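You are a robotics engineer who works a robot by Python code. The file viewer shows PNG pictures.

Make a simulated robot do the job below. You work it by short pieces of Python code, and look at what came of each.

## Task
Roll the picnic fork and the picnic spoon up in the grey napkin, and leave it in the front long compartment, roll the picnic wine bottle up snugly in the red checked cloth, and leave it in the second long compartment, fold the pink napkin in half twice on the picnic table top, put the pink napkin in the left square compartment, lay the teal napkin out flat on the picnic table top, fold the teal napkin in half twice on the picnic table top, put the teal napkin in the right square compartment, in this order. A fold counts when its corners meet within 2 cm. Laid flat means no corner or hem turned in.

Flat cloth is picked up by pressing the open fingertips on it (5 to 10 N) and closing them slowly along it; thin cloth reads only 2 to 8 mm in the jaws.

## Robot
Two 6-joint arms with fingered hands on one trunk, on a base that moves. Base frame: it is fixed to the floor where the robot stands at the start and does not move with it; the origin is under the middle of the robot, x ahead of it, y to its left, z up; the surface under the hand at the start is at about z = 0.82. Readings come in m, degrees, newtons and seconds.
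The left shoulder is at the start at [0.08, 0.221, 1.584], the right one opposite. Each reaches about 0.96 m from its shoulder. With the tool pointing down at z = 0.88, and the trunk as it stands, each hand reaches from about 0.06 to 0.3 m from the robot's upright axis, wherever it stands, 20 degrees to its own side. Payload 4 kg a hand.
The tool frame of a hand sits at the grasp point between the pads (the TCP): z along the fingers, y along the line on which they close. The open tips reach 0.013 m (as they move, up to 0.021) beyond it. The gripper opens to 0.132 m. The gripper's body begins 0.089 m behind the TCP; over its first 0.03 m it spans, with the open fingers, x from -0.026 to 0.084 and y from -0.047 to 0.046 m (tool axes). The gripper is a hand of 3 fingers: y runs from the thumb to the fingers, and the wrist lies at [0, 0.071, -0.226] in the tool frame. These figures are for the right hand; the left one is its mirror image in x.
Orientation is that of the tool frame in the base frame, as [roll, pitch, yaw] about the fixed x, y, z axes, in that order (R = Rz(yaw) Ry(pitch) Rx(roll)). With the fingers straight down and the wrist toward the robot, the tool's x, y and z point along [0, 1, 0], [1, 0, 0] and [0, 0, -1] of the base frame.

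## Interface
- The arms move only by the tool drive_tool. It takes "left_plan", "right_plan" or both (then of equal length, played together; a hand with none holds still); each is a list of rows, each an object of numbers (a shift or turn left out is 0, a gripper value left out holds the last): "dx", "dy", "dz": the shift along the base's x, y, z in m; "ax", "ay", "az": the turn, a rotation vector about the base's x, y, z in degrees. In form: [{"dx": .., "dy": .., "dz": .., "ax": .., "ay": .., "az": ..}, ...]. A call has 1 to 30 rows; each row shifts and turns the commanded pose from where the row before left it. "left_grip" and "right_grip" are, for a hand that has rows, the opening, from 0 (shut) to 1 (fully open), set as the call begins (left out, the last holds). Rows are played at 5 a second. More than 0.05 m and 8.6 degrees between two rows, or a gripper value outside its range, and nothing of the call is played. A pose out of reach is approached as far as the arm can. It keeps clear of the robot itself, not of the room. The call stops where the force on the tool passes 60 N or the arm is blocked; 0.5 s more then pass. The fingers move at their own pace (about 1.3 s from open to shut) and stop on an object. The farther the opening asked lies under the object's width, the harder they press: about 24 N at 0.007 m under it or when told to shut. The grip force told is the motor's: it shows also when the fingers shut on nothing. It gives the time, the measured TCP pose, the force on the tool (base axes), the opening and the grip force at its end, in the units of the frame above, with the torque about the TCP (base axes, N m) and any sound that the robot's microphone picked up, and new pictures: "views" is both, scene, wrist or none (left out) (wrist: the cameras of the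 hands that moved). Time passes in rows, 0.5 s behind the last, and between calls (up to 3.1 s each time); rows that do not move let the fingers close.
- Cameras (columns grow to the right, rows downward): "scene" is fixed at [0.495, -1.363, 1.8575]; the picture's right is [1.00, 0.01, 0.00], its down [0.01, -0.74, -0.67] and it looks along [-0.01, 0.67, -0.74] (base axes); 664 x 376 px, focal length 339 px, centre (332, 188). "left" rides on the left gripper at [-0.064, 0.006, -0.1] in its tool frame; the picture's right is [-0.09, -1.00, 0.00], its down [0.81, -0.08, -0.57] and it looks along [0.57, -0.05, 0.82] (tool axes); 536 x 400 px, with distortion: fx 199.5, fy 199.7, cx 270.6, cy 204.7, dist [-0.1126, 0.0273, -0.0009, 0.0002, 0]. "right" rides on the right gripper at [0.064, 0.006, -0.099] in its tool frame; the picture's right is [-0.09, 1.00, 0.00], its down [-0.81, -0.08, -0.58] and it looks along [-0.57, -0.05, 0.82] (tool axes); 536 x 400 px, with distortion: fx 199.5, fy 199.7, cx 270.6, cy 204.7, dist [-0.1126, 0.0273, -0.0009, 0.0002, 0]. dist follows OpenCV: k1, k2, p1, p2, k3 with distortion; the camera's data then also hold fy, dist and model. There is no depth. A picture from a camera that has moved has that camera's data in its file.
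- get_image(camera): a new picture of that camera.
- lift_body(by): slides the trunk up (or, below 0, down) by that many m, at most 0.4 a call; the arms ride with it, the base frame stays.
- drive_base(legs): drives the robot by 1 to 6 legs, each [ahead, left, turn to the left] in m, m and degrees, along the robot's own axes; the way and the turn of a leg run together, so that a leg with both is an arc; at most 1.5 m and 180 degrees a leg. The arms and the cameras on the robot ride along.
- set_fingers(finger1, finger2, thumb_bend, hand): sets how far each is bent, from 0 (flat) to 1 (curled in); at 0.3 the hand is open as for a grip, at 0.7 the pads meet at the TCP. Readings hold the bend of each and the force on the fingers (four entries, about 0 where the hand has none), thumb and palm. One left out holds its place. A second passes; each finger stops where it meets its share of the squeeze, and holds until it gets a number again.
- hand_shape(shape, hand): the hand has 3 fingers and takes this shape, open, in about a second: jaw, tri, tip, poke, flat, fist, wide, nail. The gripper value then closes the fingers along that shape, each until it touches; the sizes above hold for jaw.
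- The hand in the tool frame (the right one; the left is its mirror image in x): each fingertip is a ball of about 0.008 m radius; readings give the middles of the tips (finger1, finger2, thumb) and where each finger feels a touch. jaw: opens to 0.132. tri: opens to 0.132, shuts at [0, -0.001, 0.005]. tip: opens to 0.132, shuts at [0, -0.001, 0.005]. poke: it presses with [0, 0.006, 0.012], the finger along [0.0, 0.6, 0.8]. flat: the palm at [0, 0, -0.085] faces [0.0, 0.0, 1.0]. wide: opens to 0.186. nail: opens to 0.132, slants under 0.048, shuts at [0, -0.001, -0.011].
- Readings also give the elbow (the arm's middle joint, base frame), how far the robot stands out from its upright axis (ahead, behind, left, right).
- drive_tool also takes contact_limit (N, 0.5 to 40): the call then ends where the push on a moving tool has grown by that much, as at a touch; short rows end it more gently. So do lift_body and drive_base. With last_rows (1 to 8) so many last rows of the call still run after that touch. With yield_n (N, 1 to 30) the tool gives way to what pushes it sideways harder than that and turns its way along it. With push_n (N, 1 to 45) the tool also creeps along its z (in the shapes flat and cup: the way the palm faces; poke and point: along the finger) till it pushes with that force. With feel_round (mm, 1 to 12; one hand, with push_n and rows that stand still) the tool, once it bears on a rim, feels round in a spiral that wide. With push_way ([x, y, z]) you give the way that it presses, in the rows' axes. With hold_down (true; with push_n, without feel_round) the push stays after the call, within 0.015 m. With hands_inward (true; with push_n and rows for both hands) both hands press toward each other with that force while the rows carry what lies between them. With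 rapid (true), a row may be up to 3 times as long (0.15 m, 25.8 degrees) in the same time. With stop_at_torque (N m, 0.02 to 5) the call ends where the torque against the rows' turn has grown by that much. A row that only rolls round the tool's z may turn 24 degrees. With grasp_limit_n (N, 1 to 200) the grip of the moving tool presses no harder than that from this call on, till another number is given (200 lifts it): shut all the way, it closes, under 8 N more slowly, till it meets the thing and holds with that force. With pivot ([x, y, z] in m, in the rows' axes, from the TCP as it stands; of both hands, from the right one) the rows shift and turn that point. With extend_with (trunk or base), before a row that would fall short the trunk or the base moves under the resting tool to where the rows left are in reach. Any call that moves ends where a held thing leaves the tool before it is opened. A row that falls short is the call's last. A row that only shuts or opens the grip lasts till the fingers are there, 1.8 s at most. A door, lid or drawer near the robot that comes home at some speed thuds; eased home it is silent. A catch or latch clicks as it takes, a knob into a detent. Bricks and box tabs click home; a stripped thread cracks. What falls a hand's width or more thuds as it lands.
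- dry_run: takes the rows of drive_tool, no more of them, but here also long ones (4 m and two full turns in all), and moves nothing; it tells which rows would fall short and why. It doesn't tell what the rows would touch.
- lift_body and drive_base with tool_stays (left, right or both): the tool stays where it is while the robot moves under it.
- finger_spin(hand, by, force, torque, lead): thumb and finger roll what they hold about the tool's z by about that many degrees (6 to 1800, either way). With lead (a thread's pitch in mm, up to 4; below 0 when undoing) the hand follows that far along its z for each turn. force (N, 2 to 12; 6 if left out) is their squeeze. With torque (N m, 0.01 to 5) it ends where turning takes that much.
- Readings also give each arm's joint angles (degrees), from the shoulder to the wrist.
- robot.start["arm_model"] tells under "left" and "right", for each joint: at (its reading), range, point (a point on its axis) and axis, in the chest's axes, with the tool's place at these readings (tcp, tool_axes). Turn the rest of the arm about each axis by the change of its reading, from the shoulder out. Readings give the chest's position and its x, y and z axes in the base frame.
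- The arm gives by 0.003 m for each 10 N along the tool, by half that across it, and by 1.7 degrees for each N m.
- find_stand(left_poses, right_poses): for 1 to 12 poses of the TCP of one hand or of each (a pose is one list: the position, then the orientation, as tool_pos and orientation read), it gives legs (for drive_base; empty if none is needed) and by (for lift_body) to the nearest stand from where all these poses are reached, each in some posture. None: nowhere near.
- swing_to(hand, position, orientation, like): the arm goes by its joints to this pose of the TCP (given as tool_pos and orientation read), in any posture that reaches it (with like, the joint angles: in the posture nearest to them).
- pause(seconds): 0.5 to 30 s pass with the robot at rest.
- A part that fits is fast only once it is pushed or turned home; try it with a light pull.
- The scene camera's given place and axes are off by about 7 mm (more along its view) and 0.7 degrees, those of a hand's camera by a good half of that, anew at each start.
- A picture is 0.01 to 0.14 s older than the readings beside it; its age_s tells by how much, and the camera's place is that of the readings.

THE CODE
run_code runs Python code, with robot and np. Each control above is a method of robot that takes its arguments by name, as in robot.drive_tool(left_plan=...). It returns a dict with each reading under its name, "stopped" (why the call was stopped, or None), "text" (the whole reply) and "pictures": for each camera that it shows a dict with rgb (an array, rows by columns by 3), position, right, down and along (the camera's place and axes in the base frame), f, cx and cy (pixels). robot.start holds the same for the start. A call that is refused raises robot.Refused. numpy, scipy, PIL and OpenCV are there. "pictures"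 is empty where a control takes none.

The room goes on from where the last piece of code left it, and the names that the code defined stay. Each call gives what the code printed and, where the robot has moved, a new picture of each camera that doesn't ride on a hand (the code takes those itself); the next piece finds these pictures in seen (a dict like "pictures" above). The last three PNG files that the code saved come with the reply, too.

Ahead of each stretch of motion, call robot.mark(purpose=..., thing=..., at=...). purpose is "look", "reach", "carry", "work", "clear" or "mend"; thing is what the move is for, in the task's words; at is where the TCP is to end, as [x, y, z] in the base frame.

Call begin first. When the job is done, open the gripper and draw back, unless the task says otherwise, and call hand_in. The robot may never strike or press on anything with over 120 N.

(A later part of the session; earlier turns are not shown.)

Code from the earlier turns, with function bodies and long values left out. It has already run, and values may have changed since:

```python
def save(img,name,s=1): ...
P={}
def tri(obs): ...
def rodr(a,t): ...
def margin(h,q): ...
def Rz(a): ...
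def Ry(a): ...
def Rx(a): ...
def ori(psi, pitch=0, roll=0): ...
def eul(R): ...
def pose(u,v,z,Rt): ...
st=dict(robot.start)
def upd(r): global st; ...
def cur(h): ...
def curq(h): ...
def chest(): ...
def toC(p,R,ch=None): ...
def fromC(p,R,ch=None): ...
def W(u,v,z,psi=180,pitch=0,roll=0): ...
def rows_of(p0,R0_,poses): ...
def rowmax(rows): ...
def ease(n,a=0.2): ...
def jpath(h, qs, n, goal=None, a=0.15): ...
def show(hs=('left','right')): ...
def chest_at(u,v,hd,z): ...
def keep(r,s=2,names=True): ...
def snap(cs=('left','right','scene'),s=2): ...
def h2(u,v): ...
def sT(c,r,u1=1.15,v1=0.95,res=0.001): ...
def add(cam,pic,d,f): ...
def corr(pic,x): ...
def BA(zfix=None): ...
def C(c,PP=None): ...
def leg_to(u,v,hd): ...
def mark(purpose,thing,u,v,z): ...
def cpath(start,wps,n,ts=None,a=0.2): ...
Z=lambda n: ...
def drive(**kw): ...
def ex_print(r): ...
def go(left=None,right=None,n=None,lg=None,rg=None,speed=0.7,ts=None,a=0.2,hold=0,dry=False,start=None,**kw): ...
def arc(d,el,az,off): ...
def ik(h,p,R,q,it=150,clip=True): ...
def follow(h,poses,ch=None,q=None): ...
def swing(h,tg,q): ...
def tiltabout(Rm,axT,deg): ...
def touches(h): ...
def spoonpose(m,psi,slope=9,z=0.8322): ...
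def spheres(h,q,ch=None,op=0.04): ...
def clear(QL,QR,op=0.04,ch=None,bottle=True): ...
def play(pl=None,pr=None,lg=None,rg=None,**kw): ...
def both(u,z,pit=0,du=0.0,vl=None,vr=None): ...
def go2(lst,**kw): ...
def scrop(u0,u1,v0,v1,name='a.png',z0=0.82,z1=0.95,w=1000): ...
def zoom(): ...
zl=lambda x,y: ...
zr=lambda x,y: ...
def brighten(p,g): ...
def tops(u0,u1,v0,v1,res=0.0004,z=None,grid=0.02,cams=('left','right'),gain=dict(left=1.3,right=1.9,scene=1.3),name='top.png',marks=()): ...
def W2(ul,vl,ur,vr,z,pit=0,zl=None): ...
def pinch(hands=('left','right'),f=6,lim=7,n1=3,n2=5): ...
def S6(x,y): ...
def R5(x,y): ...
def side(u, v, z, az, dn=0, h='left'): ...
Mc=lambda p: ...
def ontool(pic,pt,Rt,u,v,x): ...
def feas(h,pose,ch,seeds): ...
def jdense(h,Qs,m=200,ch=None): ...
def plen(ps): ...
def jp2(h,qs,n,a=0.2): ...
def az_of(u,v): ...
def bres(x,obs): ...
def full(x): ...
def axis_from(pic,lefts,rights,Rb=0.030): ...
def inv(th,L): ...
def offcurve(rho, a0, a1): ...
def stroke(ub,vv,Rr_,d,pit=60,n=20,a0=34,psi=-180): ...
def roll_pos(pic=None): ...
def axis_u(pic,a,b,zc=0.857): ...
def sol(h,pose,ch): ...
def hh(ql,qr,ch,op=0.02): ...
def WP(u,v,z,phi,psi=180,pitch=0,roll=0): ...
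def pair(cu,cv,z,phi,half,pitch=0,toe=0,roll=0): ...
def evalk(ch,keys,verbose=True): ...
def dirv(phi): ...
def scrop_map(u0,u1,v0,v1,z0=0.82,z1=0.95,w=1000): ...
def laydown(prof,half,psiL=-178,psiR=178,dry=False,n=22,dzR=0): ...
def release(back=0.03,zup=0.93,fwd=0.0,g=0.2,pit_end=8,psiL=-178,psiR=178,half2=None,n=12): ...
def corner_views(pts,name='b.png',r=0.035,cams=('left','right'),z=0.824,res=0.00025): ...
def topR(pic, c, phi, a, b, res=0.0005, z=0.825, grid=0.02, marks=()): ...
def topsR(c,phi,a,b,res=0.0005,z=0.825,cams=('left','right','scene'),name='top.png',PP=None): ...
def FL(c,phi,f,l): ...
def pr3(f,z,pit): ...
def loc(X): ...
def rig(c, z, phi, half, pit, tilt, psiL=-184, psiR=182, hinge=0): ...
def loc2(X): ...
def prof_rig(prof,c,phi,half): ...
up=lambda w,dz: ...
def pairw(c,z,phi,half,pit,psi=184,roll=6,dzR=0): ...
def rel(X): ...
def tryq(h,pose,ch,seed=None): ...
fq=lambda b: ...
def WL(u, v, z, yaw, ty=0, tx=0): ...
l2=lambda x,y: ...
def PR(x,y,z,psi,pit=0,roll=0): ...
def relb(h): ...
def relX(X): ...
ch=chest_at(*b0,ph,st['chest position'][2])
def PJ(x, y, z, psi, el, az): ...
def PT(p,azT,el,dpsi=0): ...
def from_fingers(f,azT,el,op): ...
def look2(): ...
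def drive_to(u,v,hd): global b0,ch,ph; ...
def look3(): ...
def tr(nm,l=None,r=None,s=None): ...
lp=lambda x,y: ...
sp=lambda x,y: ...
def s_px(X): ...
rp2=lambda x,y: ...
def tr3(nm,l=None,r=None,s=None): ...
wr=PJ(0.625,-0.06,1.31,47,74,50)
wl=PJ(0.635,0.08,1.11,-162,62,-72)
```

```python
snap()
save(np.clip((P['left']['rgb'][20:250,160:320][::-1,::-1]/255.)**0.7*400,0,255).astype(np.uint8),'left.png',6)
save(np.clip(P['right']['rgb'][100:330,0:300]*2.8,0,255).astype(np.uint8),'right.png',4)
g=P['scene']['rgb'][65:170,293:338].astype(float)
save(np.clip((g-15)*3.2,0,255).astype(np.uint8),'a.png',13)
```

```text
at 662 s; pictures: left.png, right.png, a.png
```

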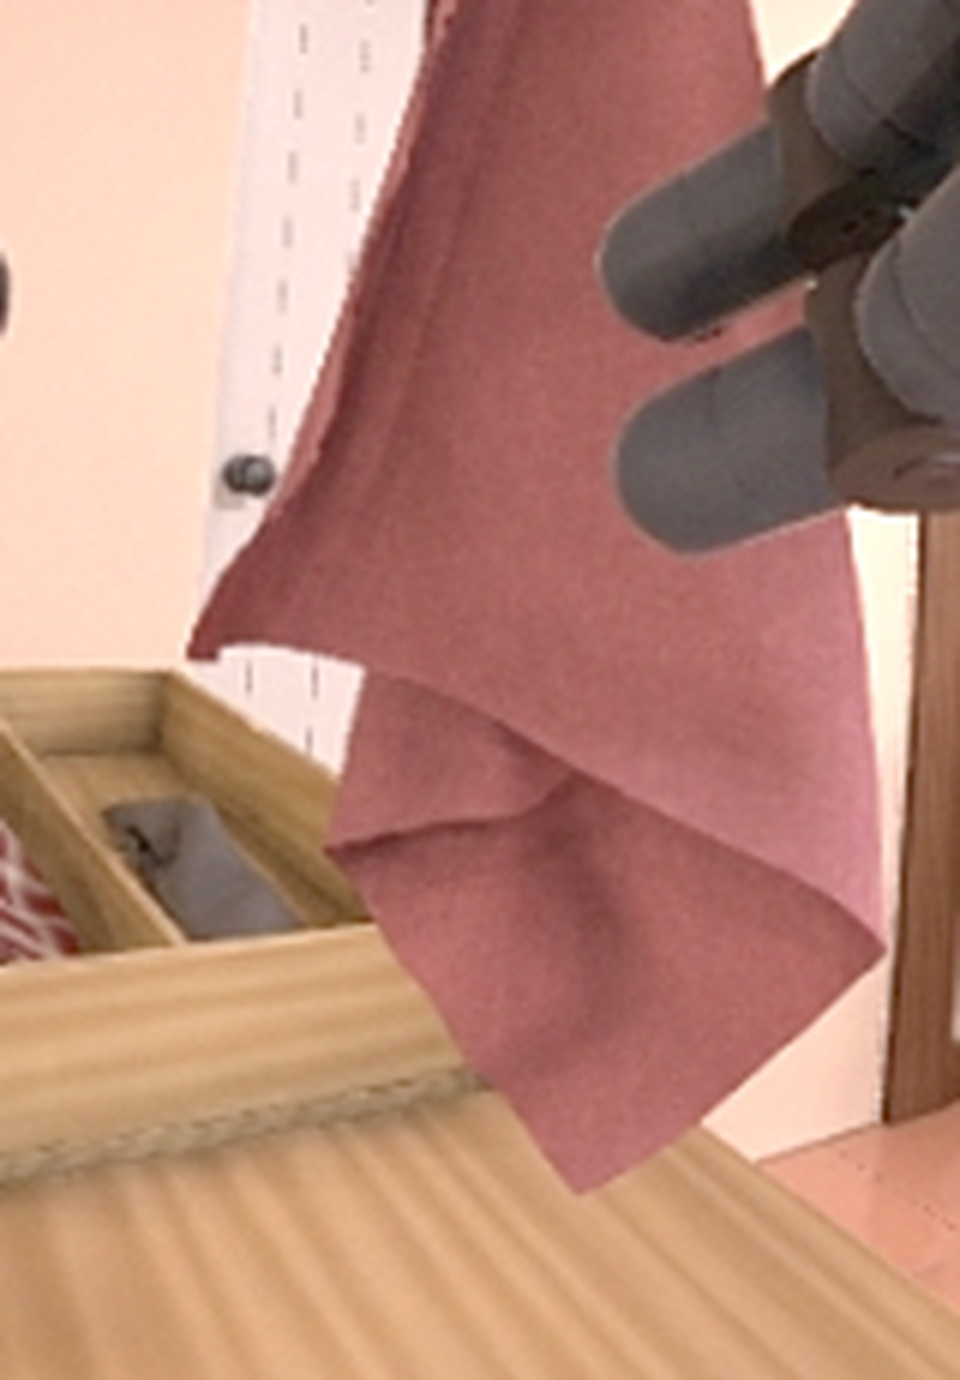

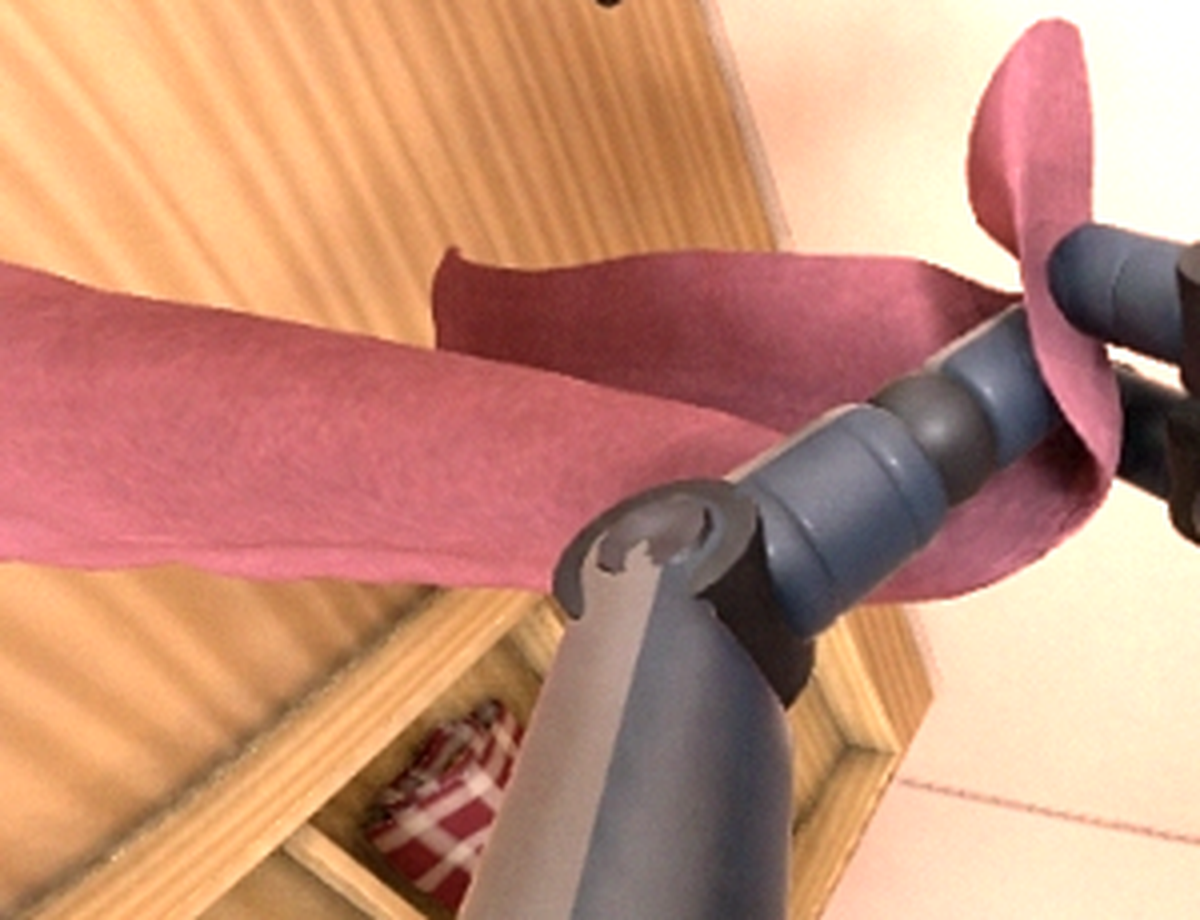

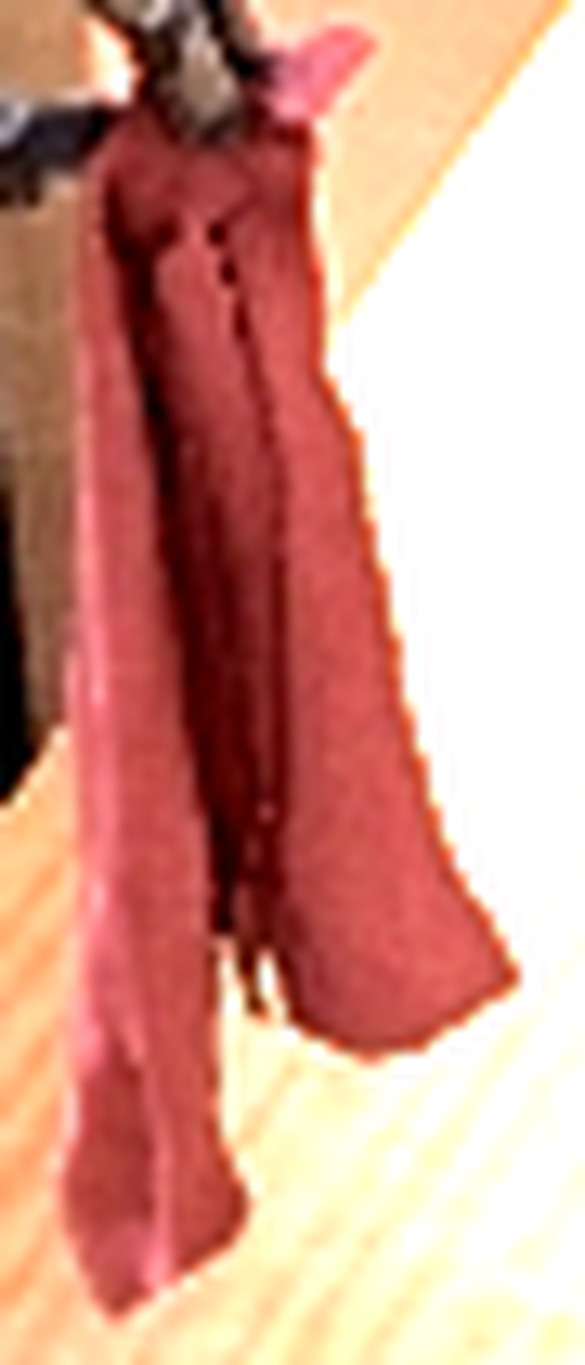

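```python
lq=lambda x,y:(319-((x+.5)/6-.5),249-((y+.5)/6-.5));sq=lambda x,y:(293+(x+.5)/13-.5,65+(y+.5)/13-.5)
def trx(nm,**k):
    f=dict(l=('left',lq),r=('right',rp2),s=('scene',sq))
    X,e=tri([(C(f[a][0]),*f[a][1](*q)) for a,q in k.items()]);print(nm,'rob',relX(X),np.round(e,4));return X
K1=trx('K1',l=(215,658),r=(455,248),s=(518,975))
trx('K1 ls',l=(215,658),s=(518,975));trx('K1 rs',r=(455,248),s=(518,975))
def match(nm,c1,p1,c2,poly,maps):
    poly=np.array(poly,float);t=np.linspace(0,len(poly)-1,300);pts=np.c_[np.interp(t,range(len(poly)),poly[:,0]),np.interp(t,range(len(poly)),poly[:,1])]
    res=[(sum(e),q,X) for q in pts for X,e in [tri([(C(c1),*maps[c1](*p1)),(C(c2),*maps[c2](*q))])]]
    e,q,X=min(res,key=lambda a:a[0]);print(nm,q.round(),relX(X),round(e,4));return X
M=dict(left=lq,right=rp2,scene=sq)
for p in((470,1020),(420,1050),(380,1058),(330,1048),(290,1020)):match('low','scene',p,'left',[(215,660),(188,656),(200,648),(240,643),(300,650),(365,668),(500,720),(600,785)],M)
for p in((470,268),(500,270),(560,268),(650,252)):match('up','right',p,'scene',[(518,975),(480,915),(440,850),(400,700),(370,520)],M)
```

```text
K1 rob [ 0.678 -0.006  1.058] [0.003 0.003 0.003]
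K1 ls rob [ 0.675 -0.002  1.057] [0.001 0.001]
K1 rs rob [ 0.679 -0.007  1.061] [0.002 0.002]
low [217. 646.] [ 0.684 -0.021  1.055] 0.0
low [234. 644.] [ 0.687 -0.038  1.052] 0.0001
low [268. 646.] [ 0.684 -0.049  1.051] 0.0001
low [340. 661.] [ 0.672 -0.059  1.048] 0.0
low [439. 697.] [ 0.651 -0.063  1.043] 0.0001
up [440. 850.] [ 0.664 -0.022  1.099] 0.0031
up [456. 876.] [ 0.673 -0.02   1.097] 0.0
up [398. 691.] [ 0.657 -0.029  1.15 ] 0.0001
up [371. 527.] [ 0.646 -0.031  1.195] 0.0001
at 662 s; pictures: none, as the robot has not moved
```

```python
w1=PJ(0.670,0.025,1.092,-168,62,-78);w2=PJ(0.681,-0.031,1.076,-170,62,-80)
robot.mark(purpose='mend',thing='pink napkin',at=[round(float(x),3) for x in w2[0]])
go([w1,w2],None,n=9,lg=0.36,a=0.3)
snap()
def look4():
    save(np.clip((P['left']['rgb'][90:330,170:370][::-1,::-1]/255.)**0.7*400,0,255).astype(np.uint8),'left.png',4.5)
    save(np.clip(P['right']['rgb'][100:330,0:300]*2.8,0,255).astype(np.uint8),'right.png',3.5)
    save(np.clip(P['scene']['rgb'][45:190,260:370]*2.4,0,255).astype(np.uint8),'a.png',7)
look4();print(relb('left'))
```

```text
[ 0.681 -0.031  1.077]
at 666 s; pictures: scene, left.png, right.png, a.png
```

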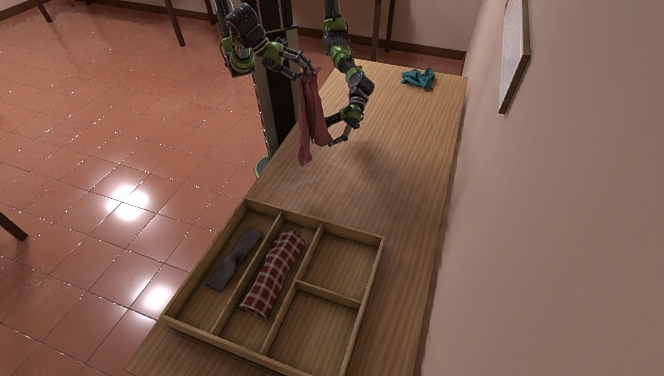

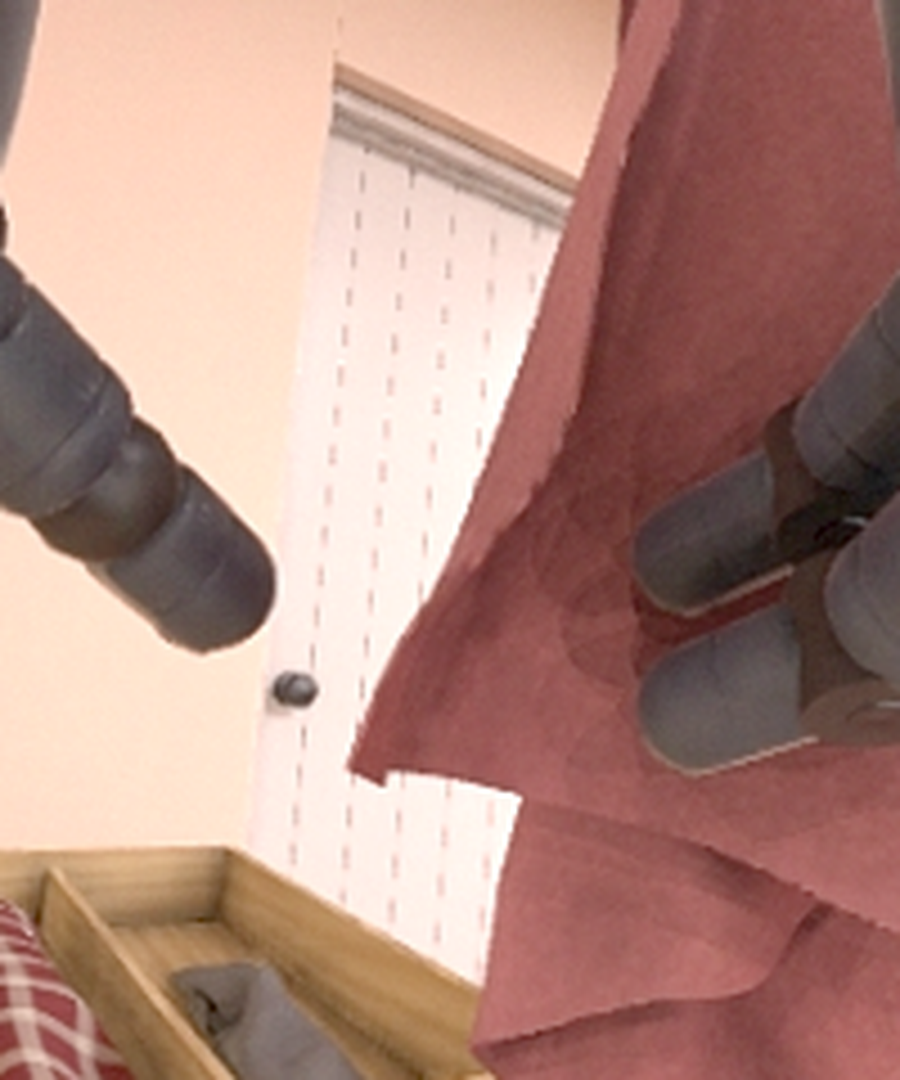

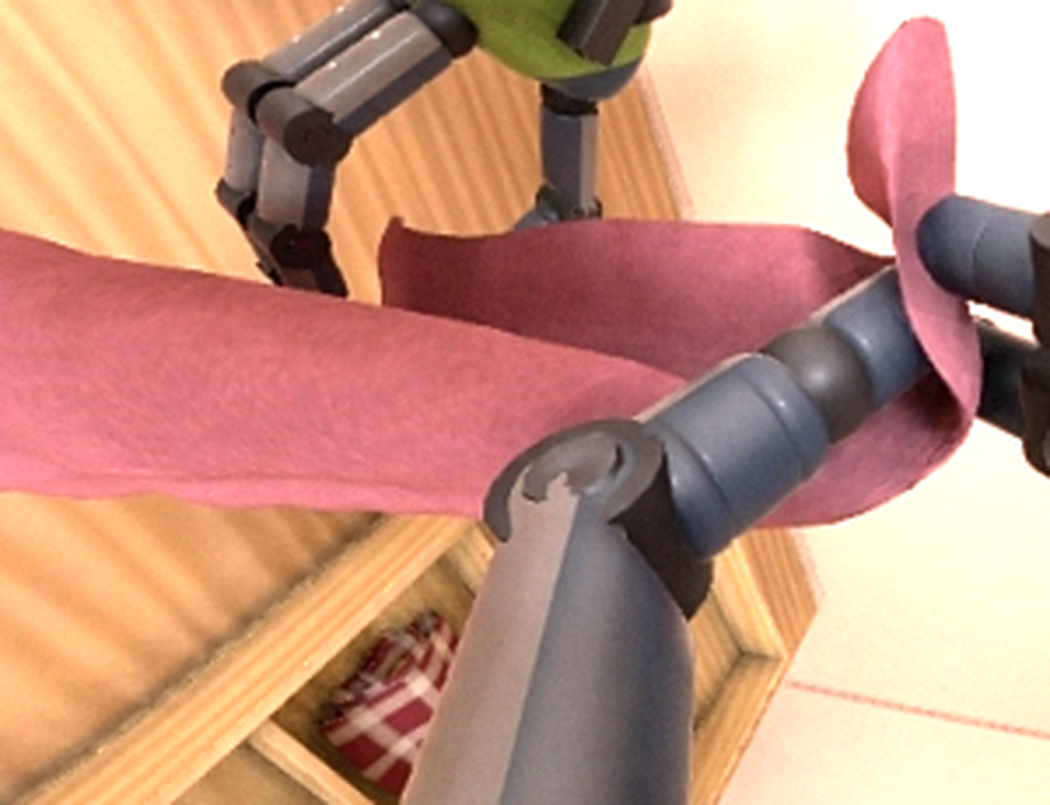

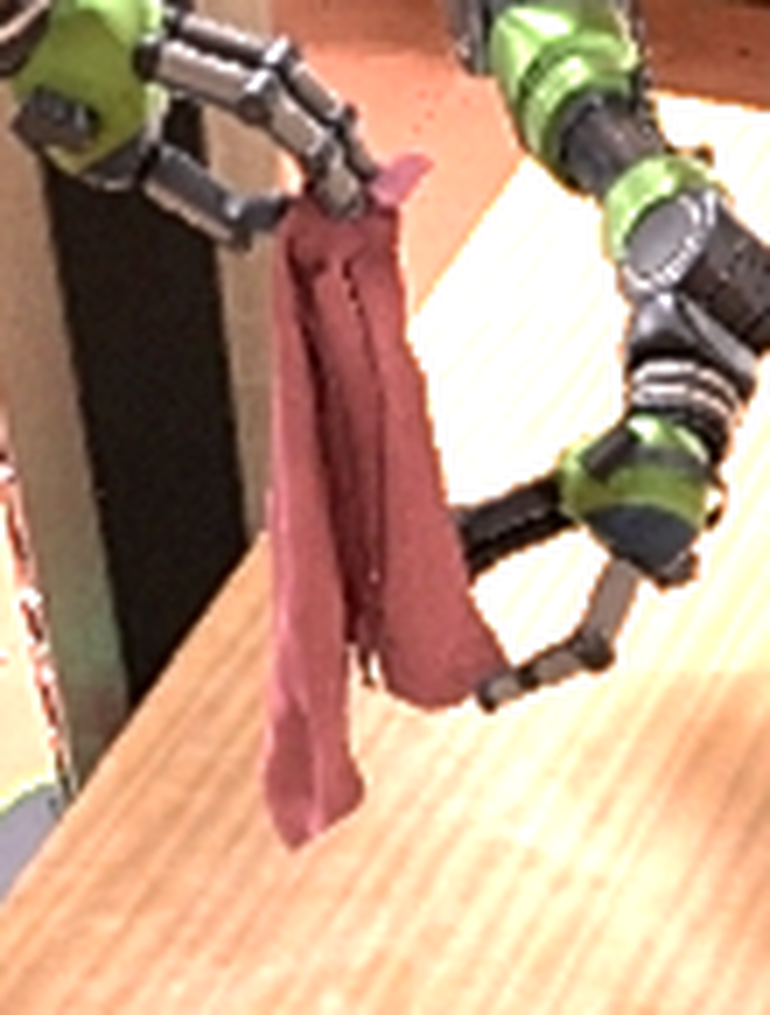

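```python
w3=PJ(0.681,-0.033,1.080,-170,62,-80)
go(w3,None,n=2,hold=3,lg=0,grasp_limit_n=18)
snap();look4();print(relb('left'),st['left_opening'],st['left_force'],st['right_force'])
```

```text
[ 0.681 -0.033  1.078] 0.0065 [-0.1, -0.4, -0.6] [0.5, -0.7, 0.1]
at 671 s; pictures: scene, left.png, right.png, a.png
```

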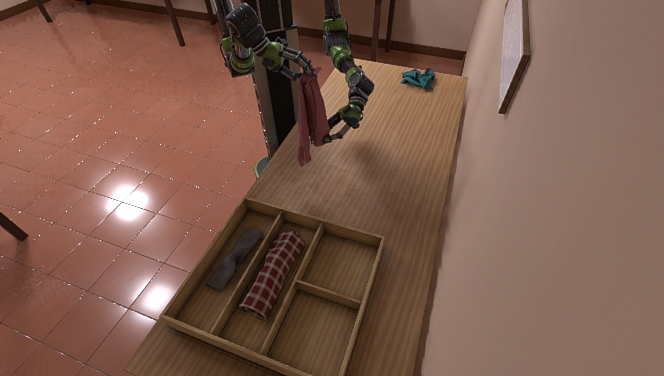

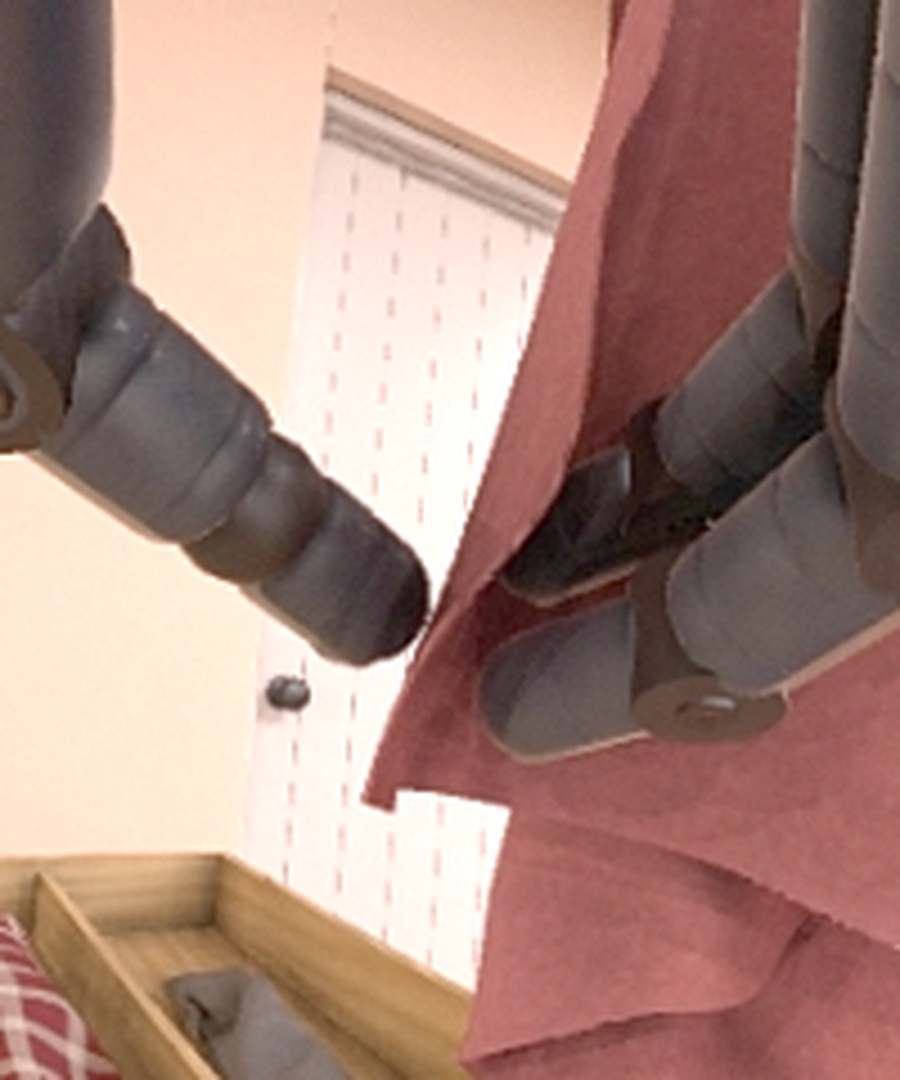

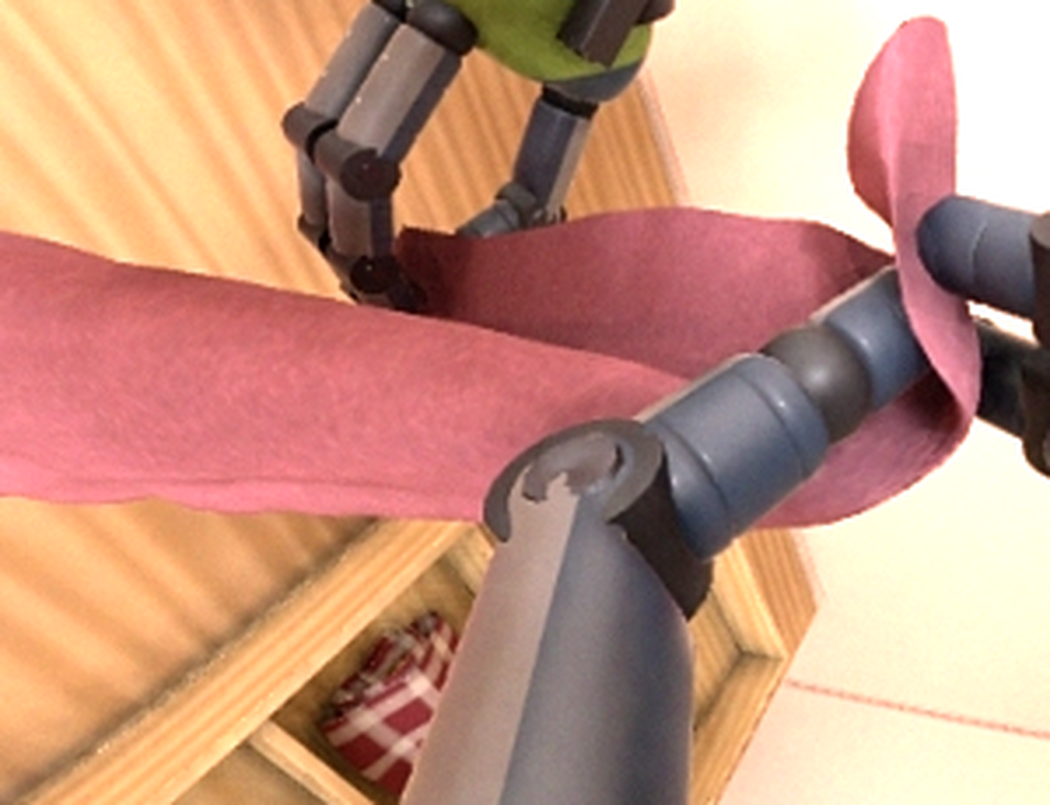

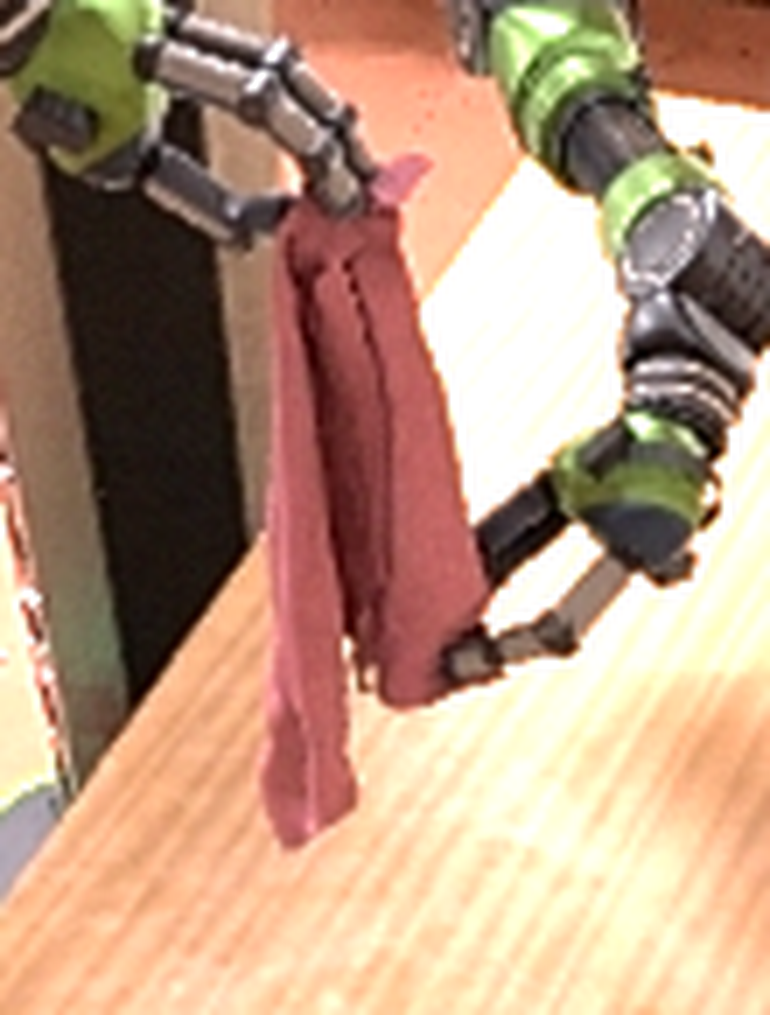

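```python
print({k:v for k,v in st.items() if k.startswith('left_') or k.startswith('right_')})
print(st['text'])
```

```text
{'left_tool_pos': [0.4527, -0.4204, 1.0779], 'left_orientation': [-179.7, -62.1, -146.6], 'left_force': [-0.1, -0.4, -0.6], 'left_ft_torque': [0.0, 0.0, -0.02], 'left_opening': 0.0065, 'left_grip_force': 0.0, 'left_shape': 'jaw', 'left_bend': [0.68, 0.68, 0.68], 'left_finger forces': [0.0, 0.0, 0.1, 0.0, 0.1, 0.0], 'left_fingertips': [[-0.0113, 0.0119, 0.005], [0.0121, 0.0113, 0.0047], [0.0003, -0.0117, 0.0042]], 'left_joint angles': [-7.9, 18.9, 0.0, 77.0, 45.8, -38.8, -158.6], 'left_elbow': [0.4841, 0.0842, 1.1892], 'right_tool_pos': [0.404, -0.3826, 1.3103], 'right_orientation': [106.0, -3.0, 73.1], 'right_force': [0.5, -0.7, 0.1], 'right_ft_torque': [0.02, 0.02, 0.02], 'right_opening': 0.0, 'right_grip_force': 17.8, 'right_shape': 'jaw', 'right_bend': [0.72, 0.72, 0.72], 'right_finger forces': [0.0, 0.0, 0.1, 0.0, 0.1, 0.0], 'right_fingertips': [[0.0123, 0.003, 0.0056], [-0.0126, 0.0022, 0.006], [0.0, -0.0081, 0.0031]], 'right_joint angles': [-0.9, 22.3, 0.0, 119.1, 29.5, -115.6, -28.2], 'right_elbow': [0.1079, -0.1055, 1.1988], 'left_mean force': [0.05, 0.23, 0.17], 'right_mean force': [-0.18, -0.09, -0.22], 'left_touch': [[-0.0162, 0.0068, 0.0147], None, None], 'right_touch': [[0.0161, 0.0043, 0.015], None, None]}
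t: 668.9
left_tool_pos: [0.4527, -0.4204, 1.0779]
left_orientation: [-179.7, -62.1, -146.6]
left_force: [-0.1, -0.4, -0.6]
left_mean force: [0.05, 0.23, 0.17]
left_ft_torque: [0.0, 0.0, -0.02]
left_opening: 0.0065
left_grip_force: 0.0
left_shape: jaw
left_bend: [0.68, 0.68, 0.68]
left_finger forces: [0.0, 0.0, 0.1, 0.0, 0.1, 0.0]
left_fingertips: [[-0.0113, 0.0119, 0.005], [0.0121, 0.0113, 0.0047], [0.0003, -0.0117, 0.0042]]
left_joint angles: [-7.9, 18.9, 0.0, 77.0, 45.8, -38.8, -158.6]
left_elbow: [0.4841, 0.0842, 1.1892]
right_tool_pos: [0.404, -0.3826, 1.3103]
right_orientation: [106.0, -3.0, 73.1]
right_force: [0.5, -0.7, 0.1]
right_mean force: [-0.18, -0.09, -0.22]
right_ft_torque: [0.02, 0.02, 0.02]
right_opening: 0.0
right_grip_force: 17.8
right_shape: jaw
right_bend: [0.72, 0.72, 0.72]
right_finger forces: [0.0, 0.0, 0.1, 0.0, 0.1, 0.0]
right_fingertips: [[0.0123, 0.003, 0.0056], [-0.0126, 0.0022, 0.006], [0.0, -0.0081, 0.0031]]
right_joint angles: [-0.9, 22.3, 0.0, 119.1, 29.5, -115.6, -28.2]
right_elbow: [0.1079, -0.1055, 1.1988]
left joints allow a turn about the tool's z of: [0.0, -170.0]
trunk travel left (down, up): [-0.783, 0.057]
robot x, y, heading: [0.2063, 0.2148, -66.0]
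stands out: [0.736, 0.29, 0.301, 0.294]
chest position: [0.2067, 0.2167, 1.5299]
chest axes: [[0.4045, -0.9145, -0.0029], [0.9146, 0.4045, 0.0002], [0.001, -0.0027, 1.0]]
at 671 s; pictures: none, as the robot has not moved
```

```python
r=robot.get_image(camera='left');keep(r,2);print({k:r[k] for k in r if k in('t','left_opening','left_grip_force','left_fingertips','left_touch')})
snap();look4()
```

```text
{}
at 676 s; pictures: left.png, right.png, a.png
```

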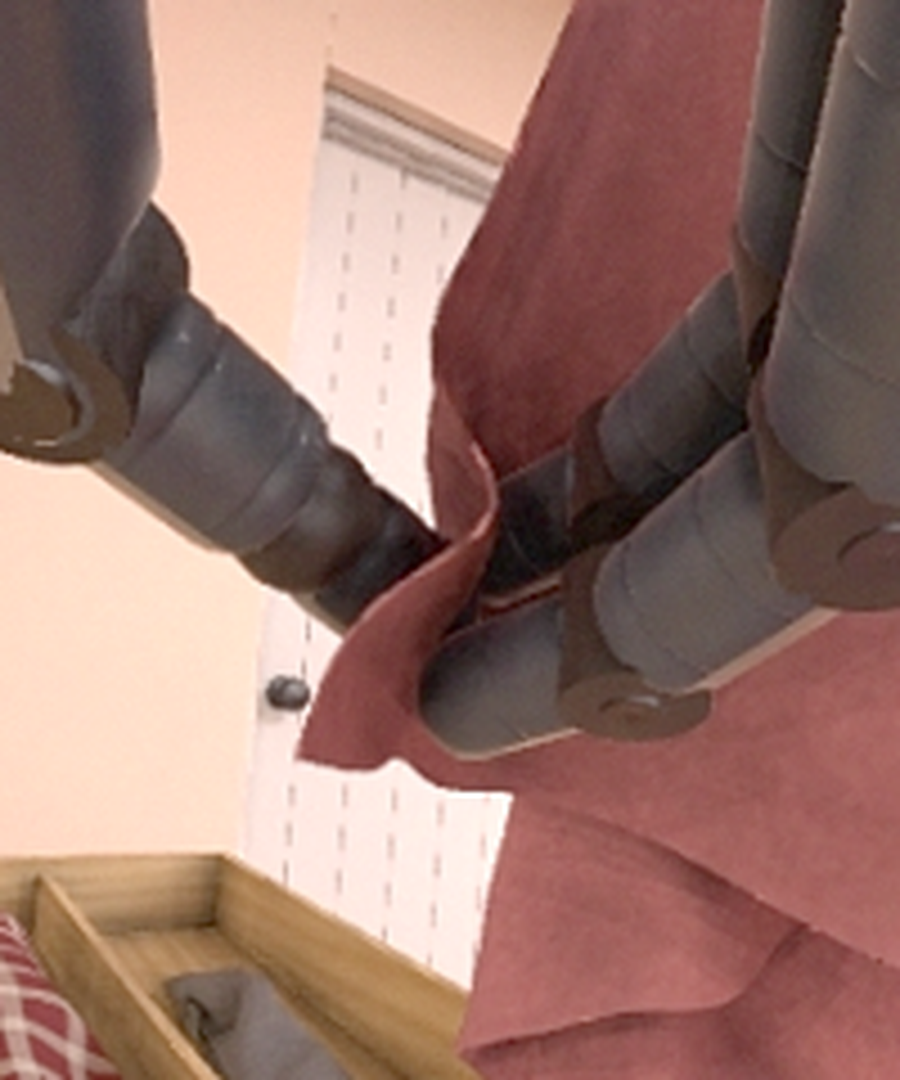

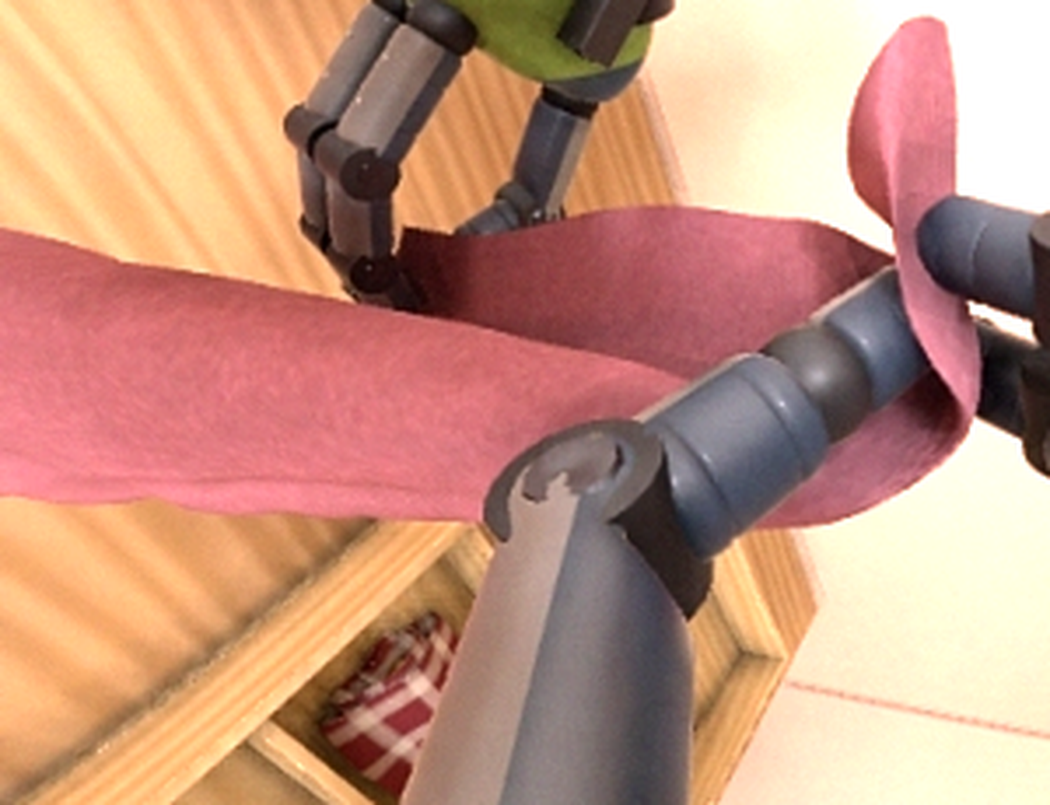

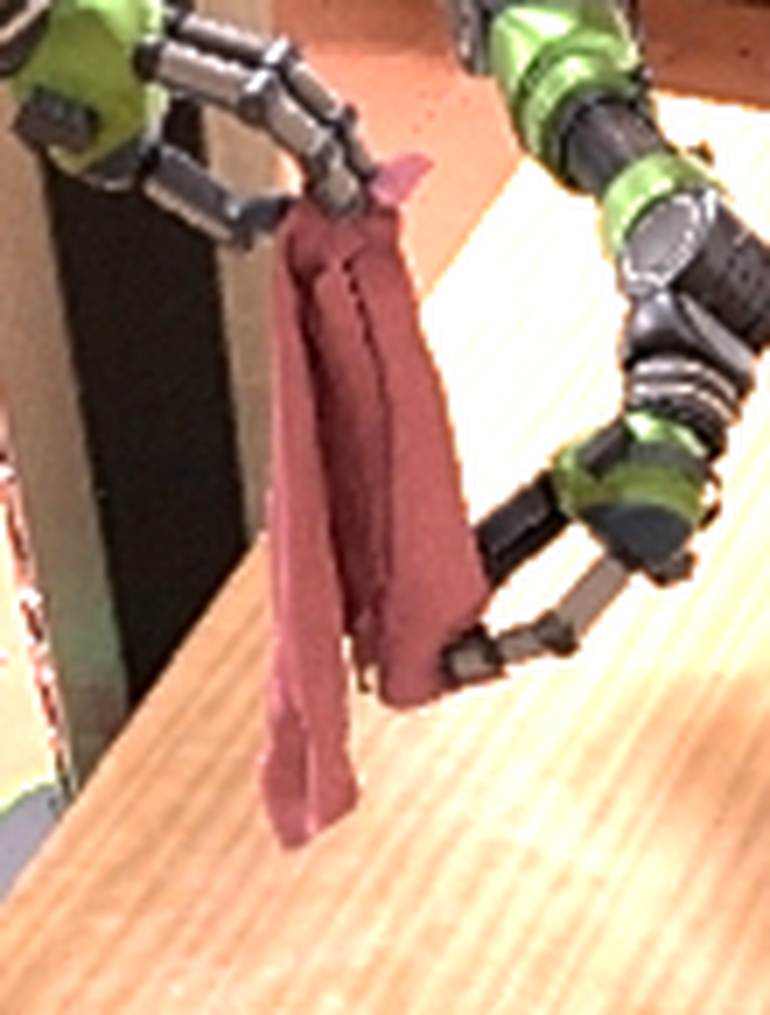

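```python
def chk(h,w,seed=None,tag=''):
    q,e=tryq(h,w,ch,curq(h) if seed is None else seed);print(tag,h[0],q.round(),round(e,4),round(margin(h,q),1));return q
for p in((0.72,-0.04,1.23),(0.66,-0.04,1.12),(0.55,-0.04,0.99),(0.42,-0.04,0.875)):
    for psi,el,az in((-30,70,55),(0,60,60),(20,50,70),(40,45,70),(60,45,80)):
        chk('right',PJ(*p,psi,el,az),tag=str(p)+str((psi,el,az)))
for p,pit in(((0.72,0.215,1.23),15),((0.72,0.215,1.23),30),((0.66,0.215,1.12),20),((0.55,0.215,0.99),25),((0.42,0.215,0.865),35)):
    chk('left',PR(*p,-172,pit),tag=str(p)+str(pit))
```

```text
(0.72, -0.04, 1.23)(-30, 70, 55) r [   3.   34.   74.   75. -105.   24.] 0.0001 9.6
(0.72, -0.04, 1.23)(0, 60, 60) r [   0.   41.   72.   54. -115.    6.] 0.024 0.0
(0.72, -0.04, 1.23)(20, 50, 70) r [  -2.   50.   62.   38. -115.  -12.] 0.0867 0.0
(0.72, -0.04, 1.23)(40, 45, 70) r [  -5.   50.   66.   20. -115.  -32.] 0.086 0.0
(0.72, -0.04, 1.23)(60, 45, 80) r [  -6.   52.   62.   12. -115.  -54.] 0.0601 0.0
(0.66, -0.04, 1.12)(-30, 70, 55) r [   4.   22.   76.   73. -103.   13.] 0.0 12.3
(0.66, -0.04, 1.12)(0, 60, 60) r [   1.   27.   78.   51. -113.   -2.] 0.0 1.7
(0.66, -0.04, 1.12)(20, 50, 70) r [  -2.   34.   72.   35. -115.  -16.] 0.052 0.0
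(0.66, -0.04, 1.12)(40, 45, 70) r [  -6.   34.   76.   19. -115.  -34.] 0.0471 0.0
(0.66, -0.04, 1.12)(60, 45, 80) r [  -6.   36.   73.   11. -115.  -54.] 0.0263 0.0
(0.55, -0.04, 0.99)(-30, 70, 55) r [  5.   6.  75.  70. -99.  -3.] 0.0 16.5
(0.55, -0.04, 0.99)(0, 60, 60) r [   1.    8.   83.   47. -104.  -13.] 0.0 10.5
(0.55, -0.04, 0.99)(20, 50, 70) r [  -3.   14.   81.   32. -113.  -22.] 0.0 1.6
(0.55, -0.04, 0.99)(40, 45, 70) r [  -7.   13.   86.   17. -111.  -36.] 0.0 3.5
(0.55, -0.04, 0.99)(60, 45, 80) r [  -8.   15.   84.   11. -109.  -55.] 0.0 5.9
(0.42, -0.04, 0.875)(-30, 70, 55) r [  7.  -7.  68.  67. -93. -22.] 0.0001 21.9
(0.42, -0.04, 0.875)(0, 60, 60) r [  1.  -8.  81.  45. -92. -26.] 0.0001 22.8
(0.42, -0.04, 0.875)(20, 50, 70) r [ -4.  -4.  83.  30. -99. -29.] 0.0 15.6
(0.42, -0.04, 0.875)(40, 45, 70) r [-10.  -6.  89.  17. -96. -38.] 0.0 19.4
(0.42, -0.04, 0.875)(60, 45, 80) r [-11.  -4.  88.  11. -94. -55.] 0.0 21.3
(0.72, 0.215, 1.23)15 l [  -2.   32.   99.   -7.  -77. -171.] 0.0 0.9
(0.72, 0.215, 1.23)30 l [  -2.   23.  107.   -8.  -60. -169.] 0.0 2.9
(0.66, 0.215, 1.12)20 l [  -2.   13.  106.   -8.  -60. -169.] 0.0 3.4
(0.55, 0.215, 0.99)25 l [  -3.  -11.  109.  -14.  -34. -161.] 0.0 11.4
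(0.42, 0.215, 0.865)35 l [  -6.  -28.   94. -126.  -14.  -45.] 0.0001 37.7
at 676 s; pictures: none, as the robot has not moved
```

```python
wl=[PJ(0.70,0.055,1.105,-170,48,-72),PJ(0.715,0.145,1.17,-168,32,-52),PJ(0.72,0.205,1.24,-165,22,-20)]
wr=[PJ(0.655,-0.055,1.29,22,73,51),PJ(0.685,-0.045,1.265,-5,71,53),PJ(0.71,-0.038,1.24,-30,70,55)]
ps=go(wl,wr,n=16,ts=[0,1,2,3],a=0.25,dry=True)
print(np.round([np.linalg.norm(a[0]-b[0]) for a,b in zip(ps['left'],ps['right'])],3))
```

```text
left n 16 ik err 0.0001 margin 11.3 maxdq 4.7 end [  -1.   30.  103.   -6.  -74. -161.]
right n 16 ik err 0.0125 margin 0.0 maxdq 4.9 end [   3.   33.   79.   76. -106.   27.]
right hand would fall short: row 2 (row 2: joint 5 at its end (1 is at the shoulder); short by 0.003 m and 3.0 degrees; another posture of the arm reaches the last pose; with extend_with the robot looks for a place from which the rows are in reach)
[0.239 0.237 0.233 0.228 0.223 0.219 0.216 0.213 0.212 0.214 0.218 0.223 0.23  0.236 0.241 0.243]
at 679 s; pictures: scene
```

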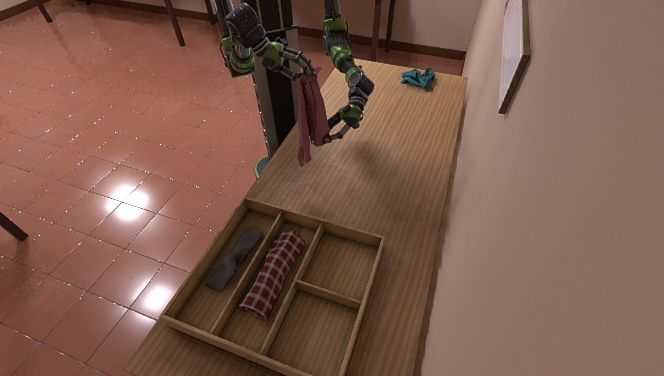

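```python
wr=[PJ(0.655,-0.055,1.288,20,76,46),PJ(0.685,-0.045,1.262,-7,74,50),PJ(0.71,-0.038,1.24,-30,70,55)]
robot.mark(purpose='mend',thing='pink napkin',at=[round(float(x),3) for x in wl[-1][0]])
go(wl,wr,n=16,ts=[0,1,2,3],a=0.25,lg=0,rg=0)
snap()
def look5():
    save(np.clip((P['left']['rgb']/255.)**0.7*380,0,255).astype(np.uint8),'left.png',2)
    save(np.clip((P['right']['rgb']/255.)**0.7*420,0,255).astype(np.uint8),'right.png',2)
    save(np.clip(P['scene']['rgb'][40:200,260:440]*2.0,0,255).astype(np.uint8),'a.png',6)
look5();print(relb('left'),relb('right'),st['left_force'],st['right_force'])
```

```text
right n 16 ik err 0.0043 margin 0.0 maxdq 4.7 end [   3.   33.   79.   76. -106.   27.]
[0.72  0.204 1.241] [ 0.71  -0.034  1.241] [-3.9, -0.5, -0.6] [4.6, 1.7, 0.6]
at 684 s; pictures: scene, left.png, right.png, a.png
```

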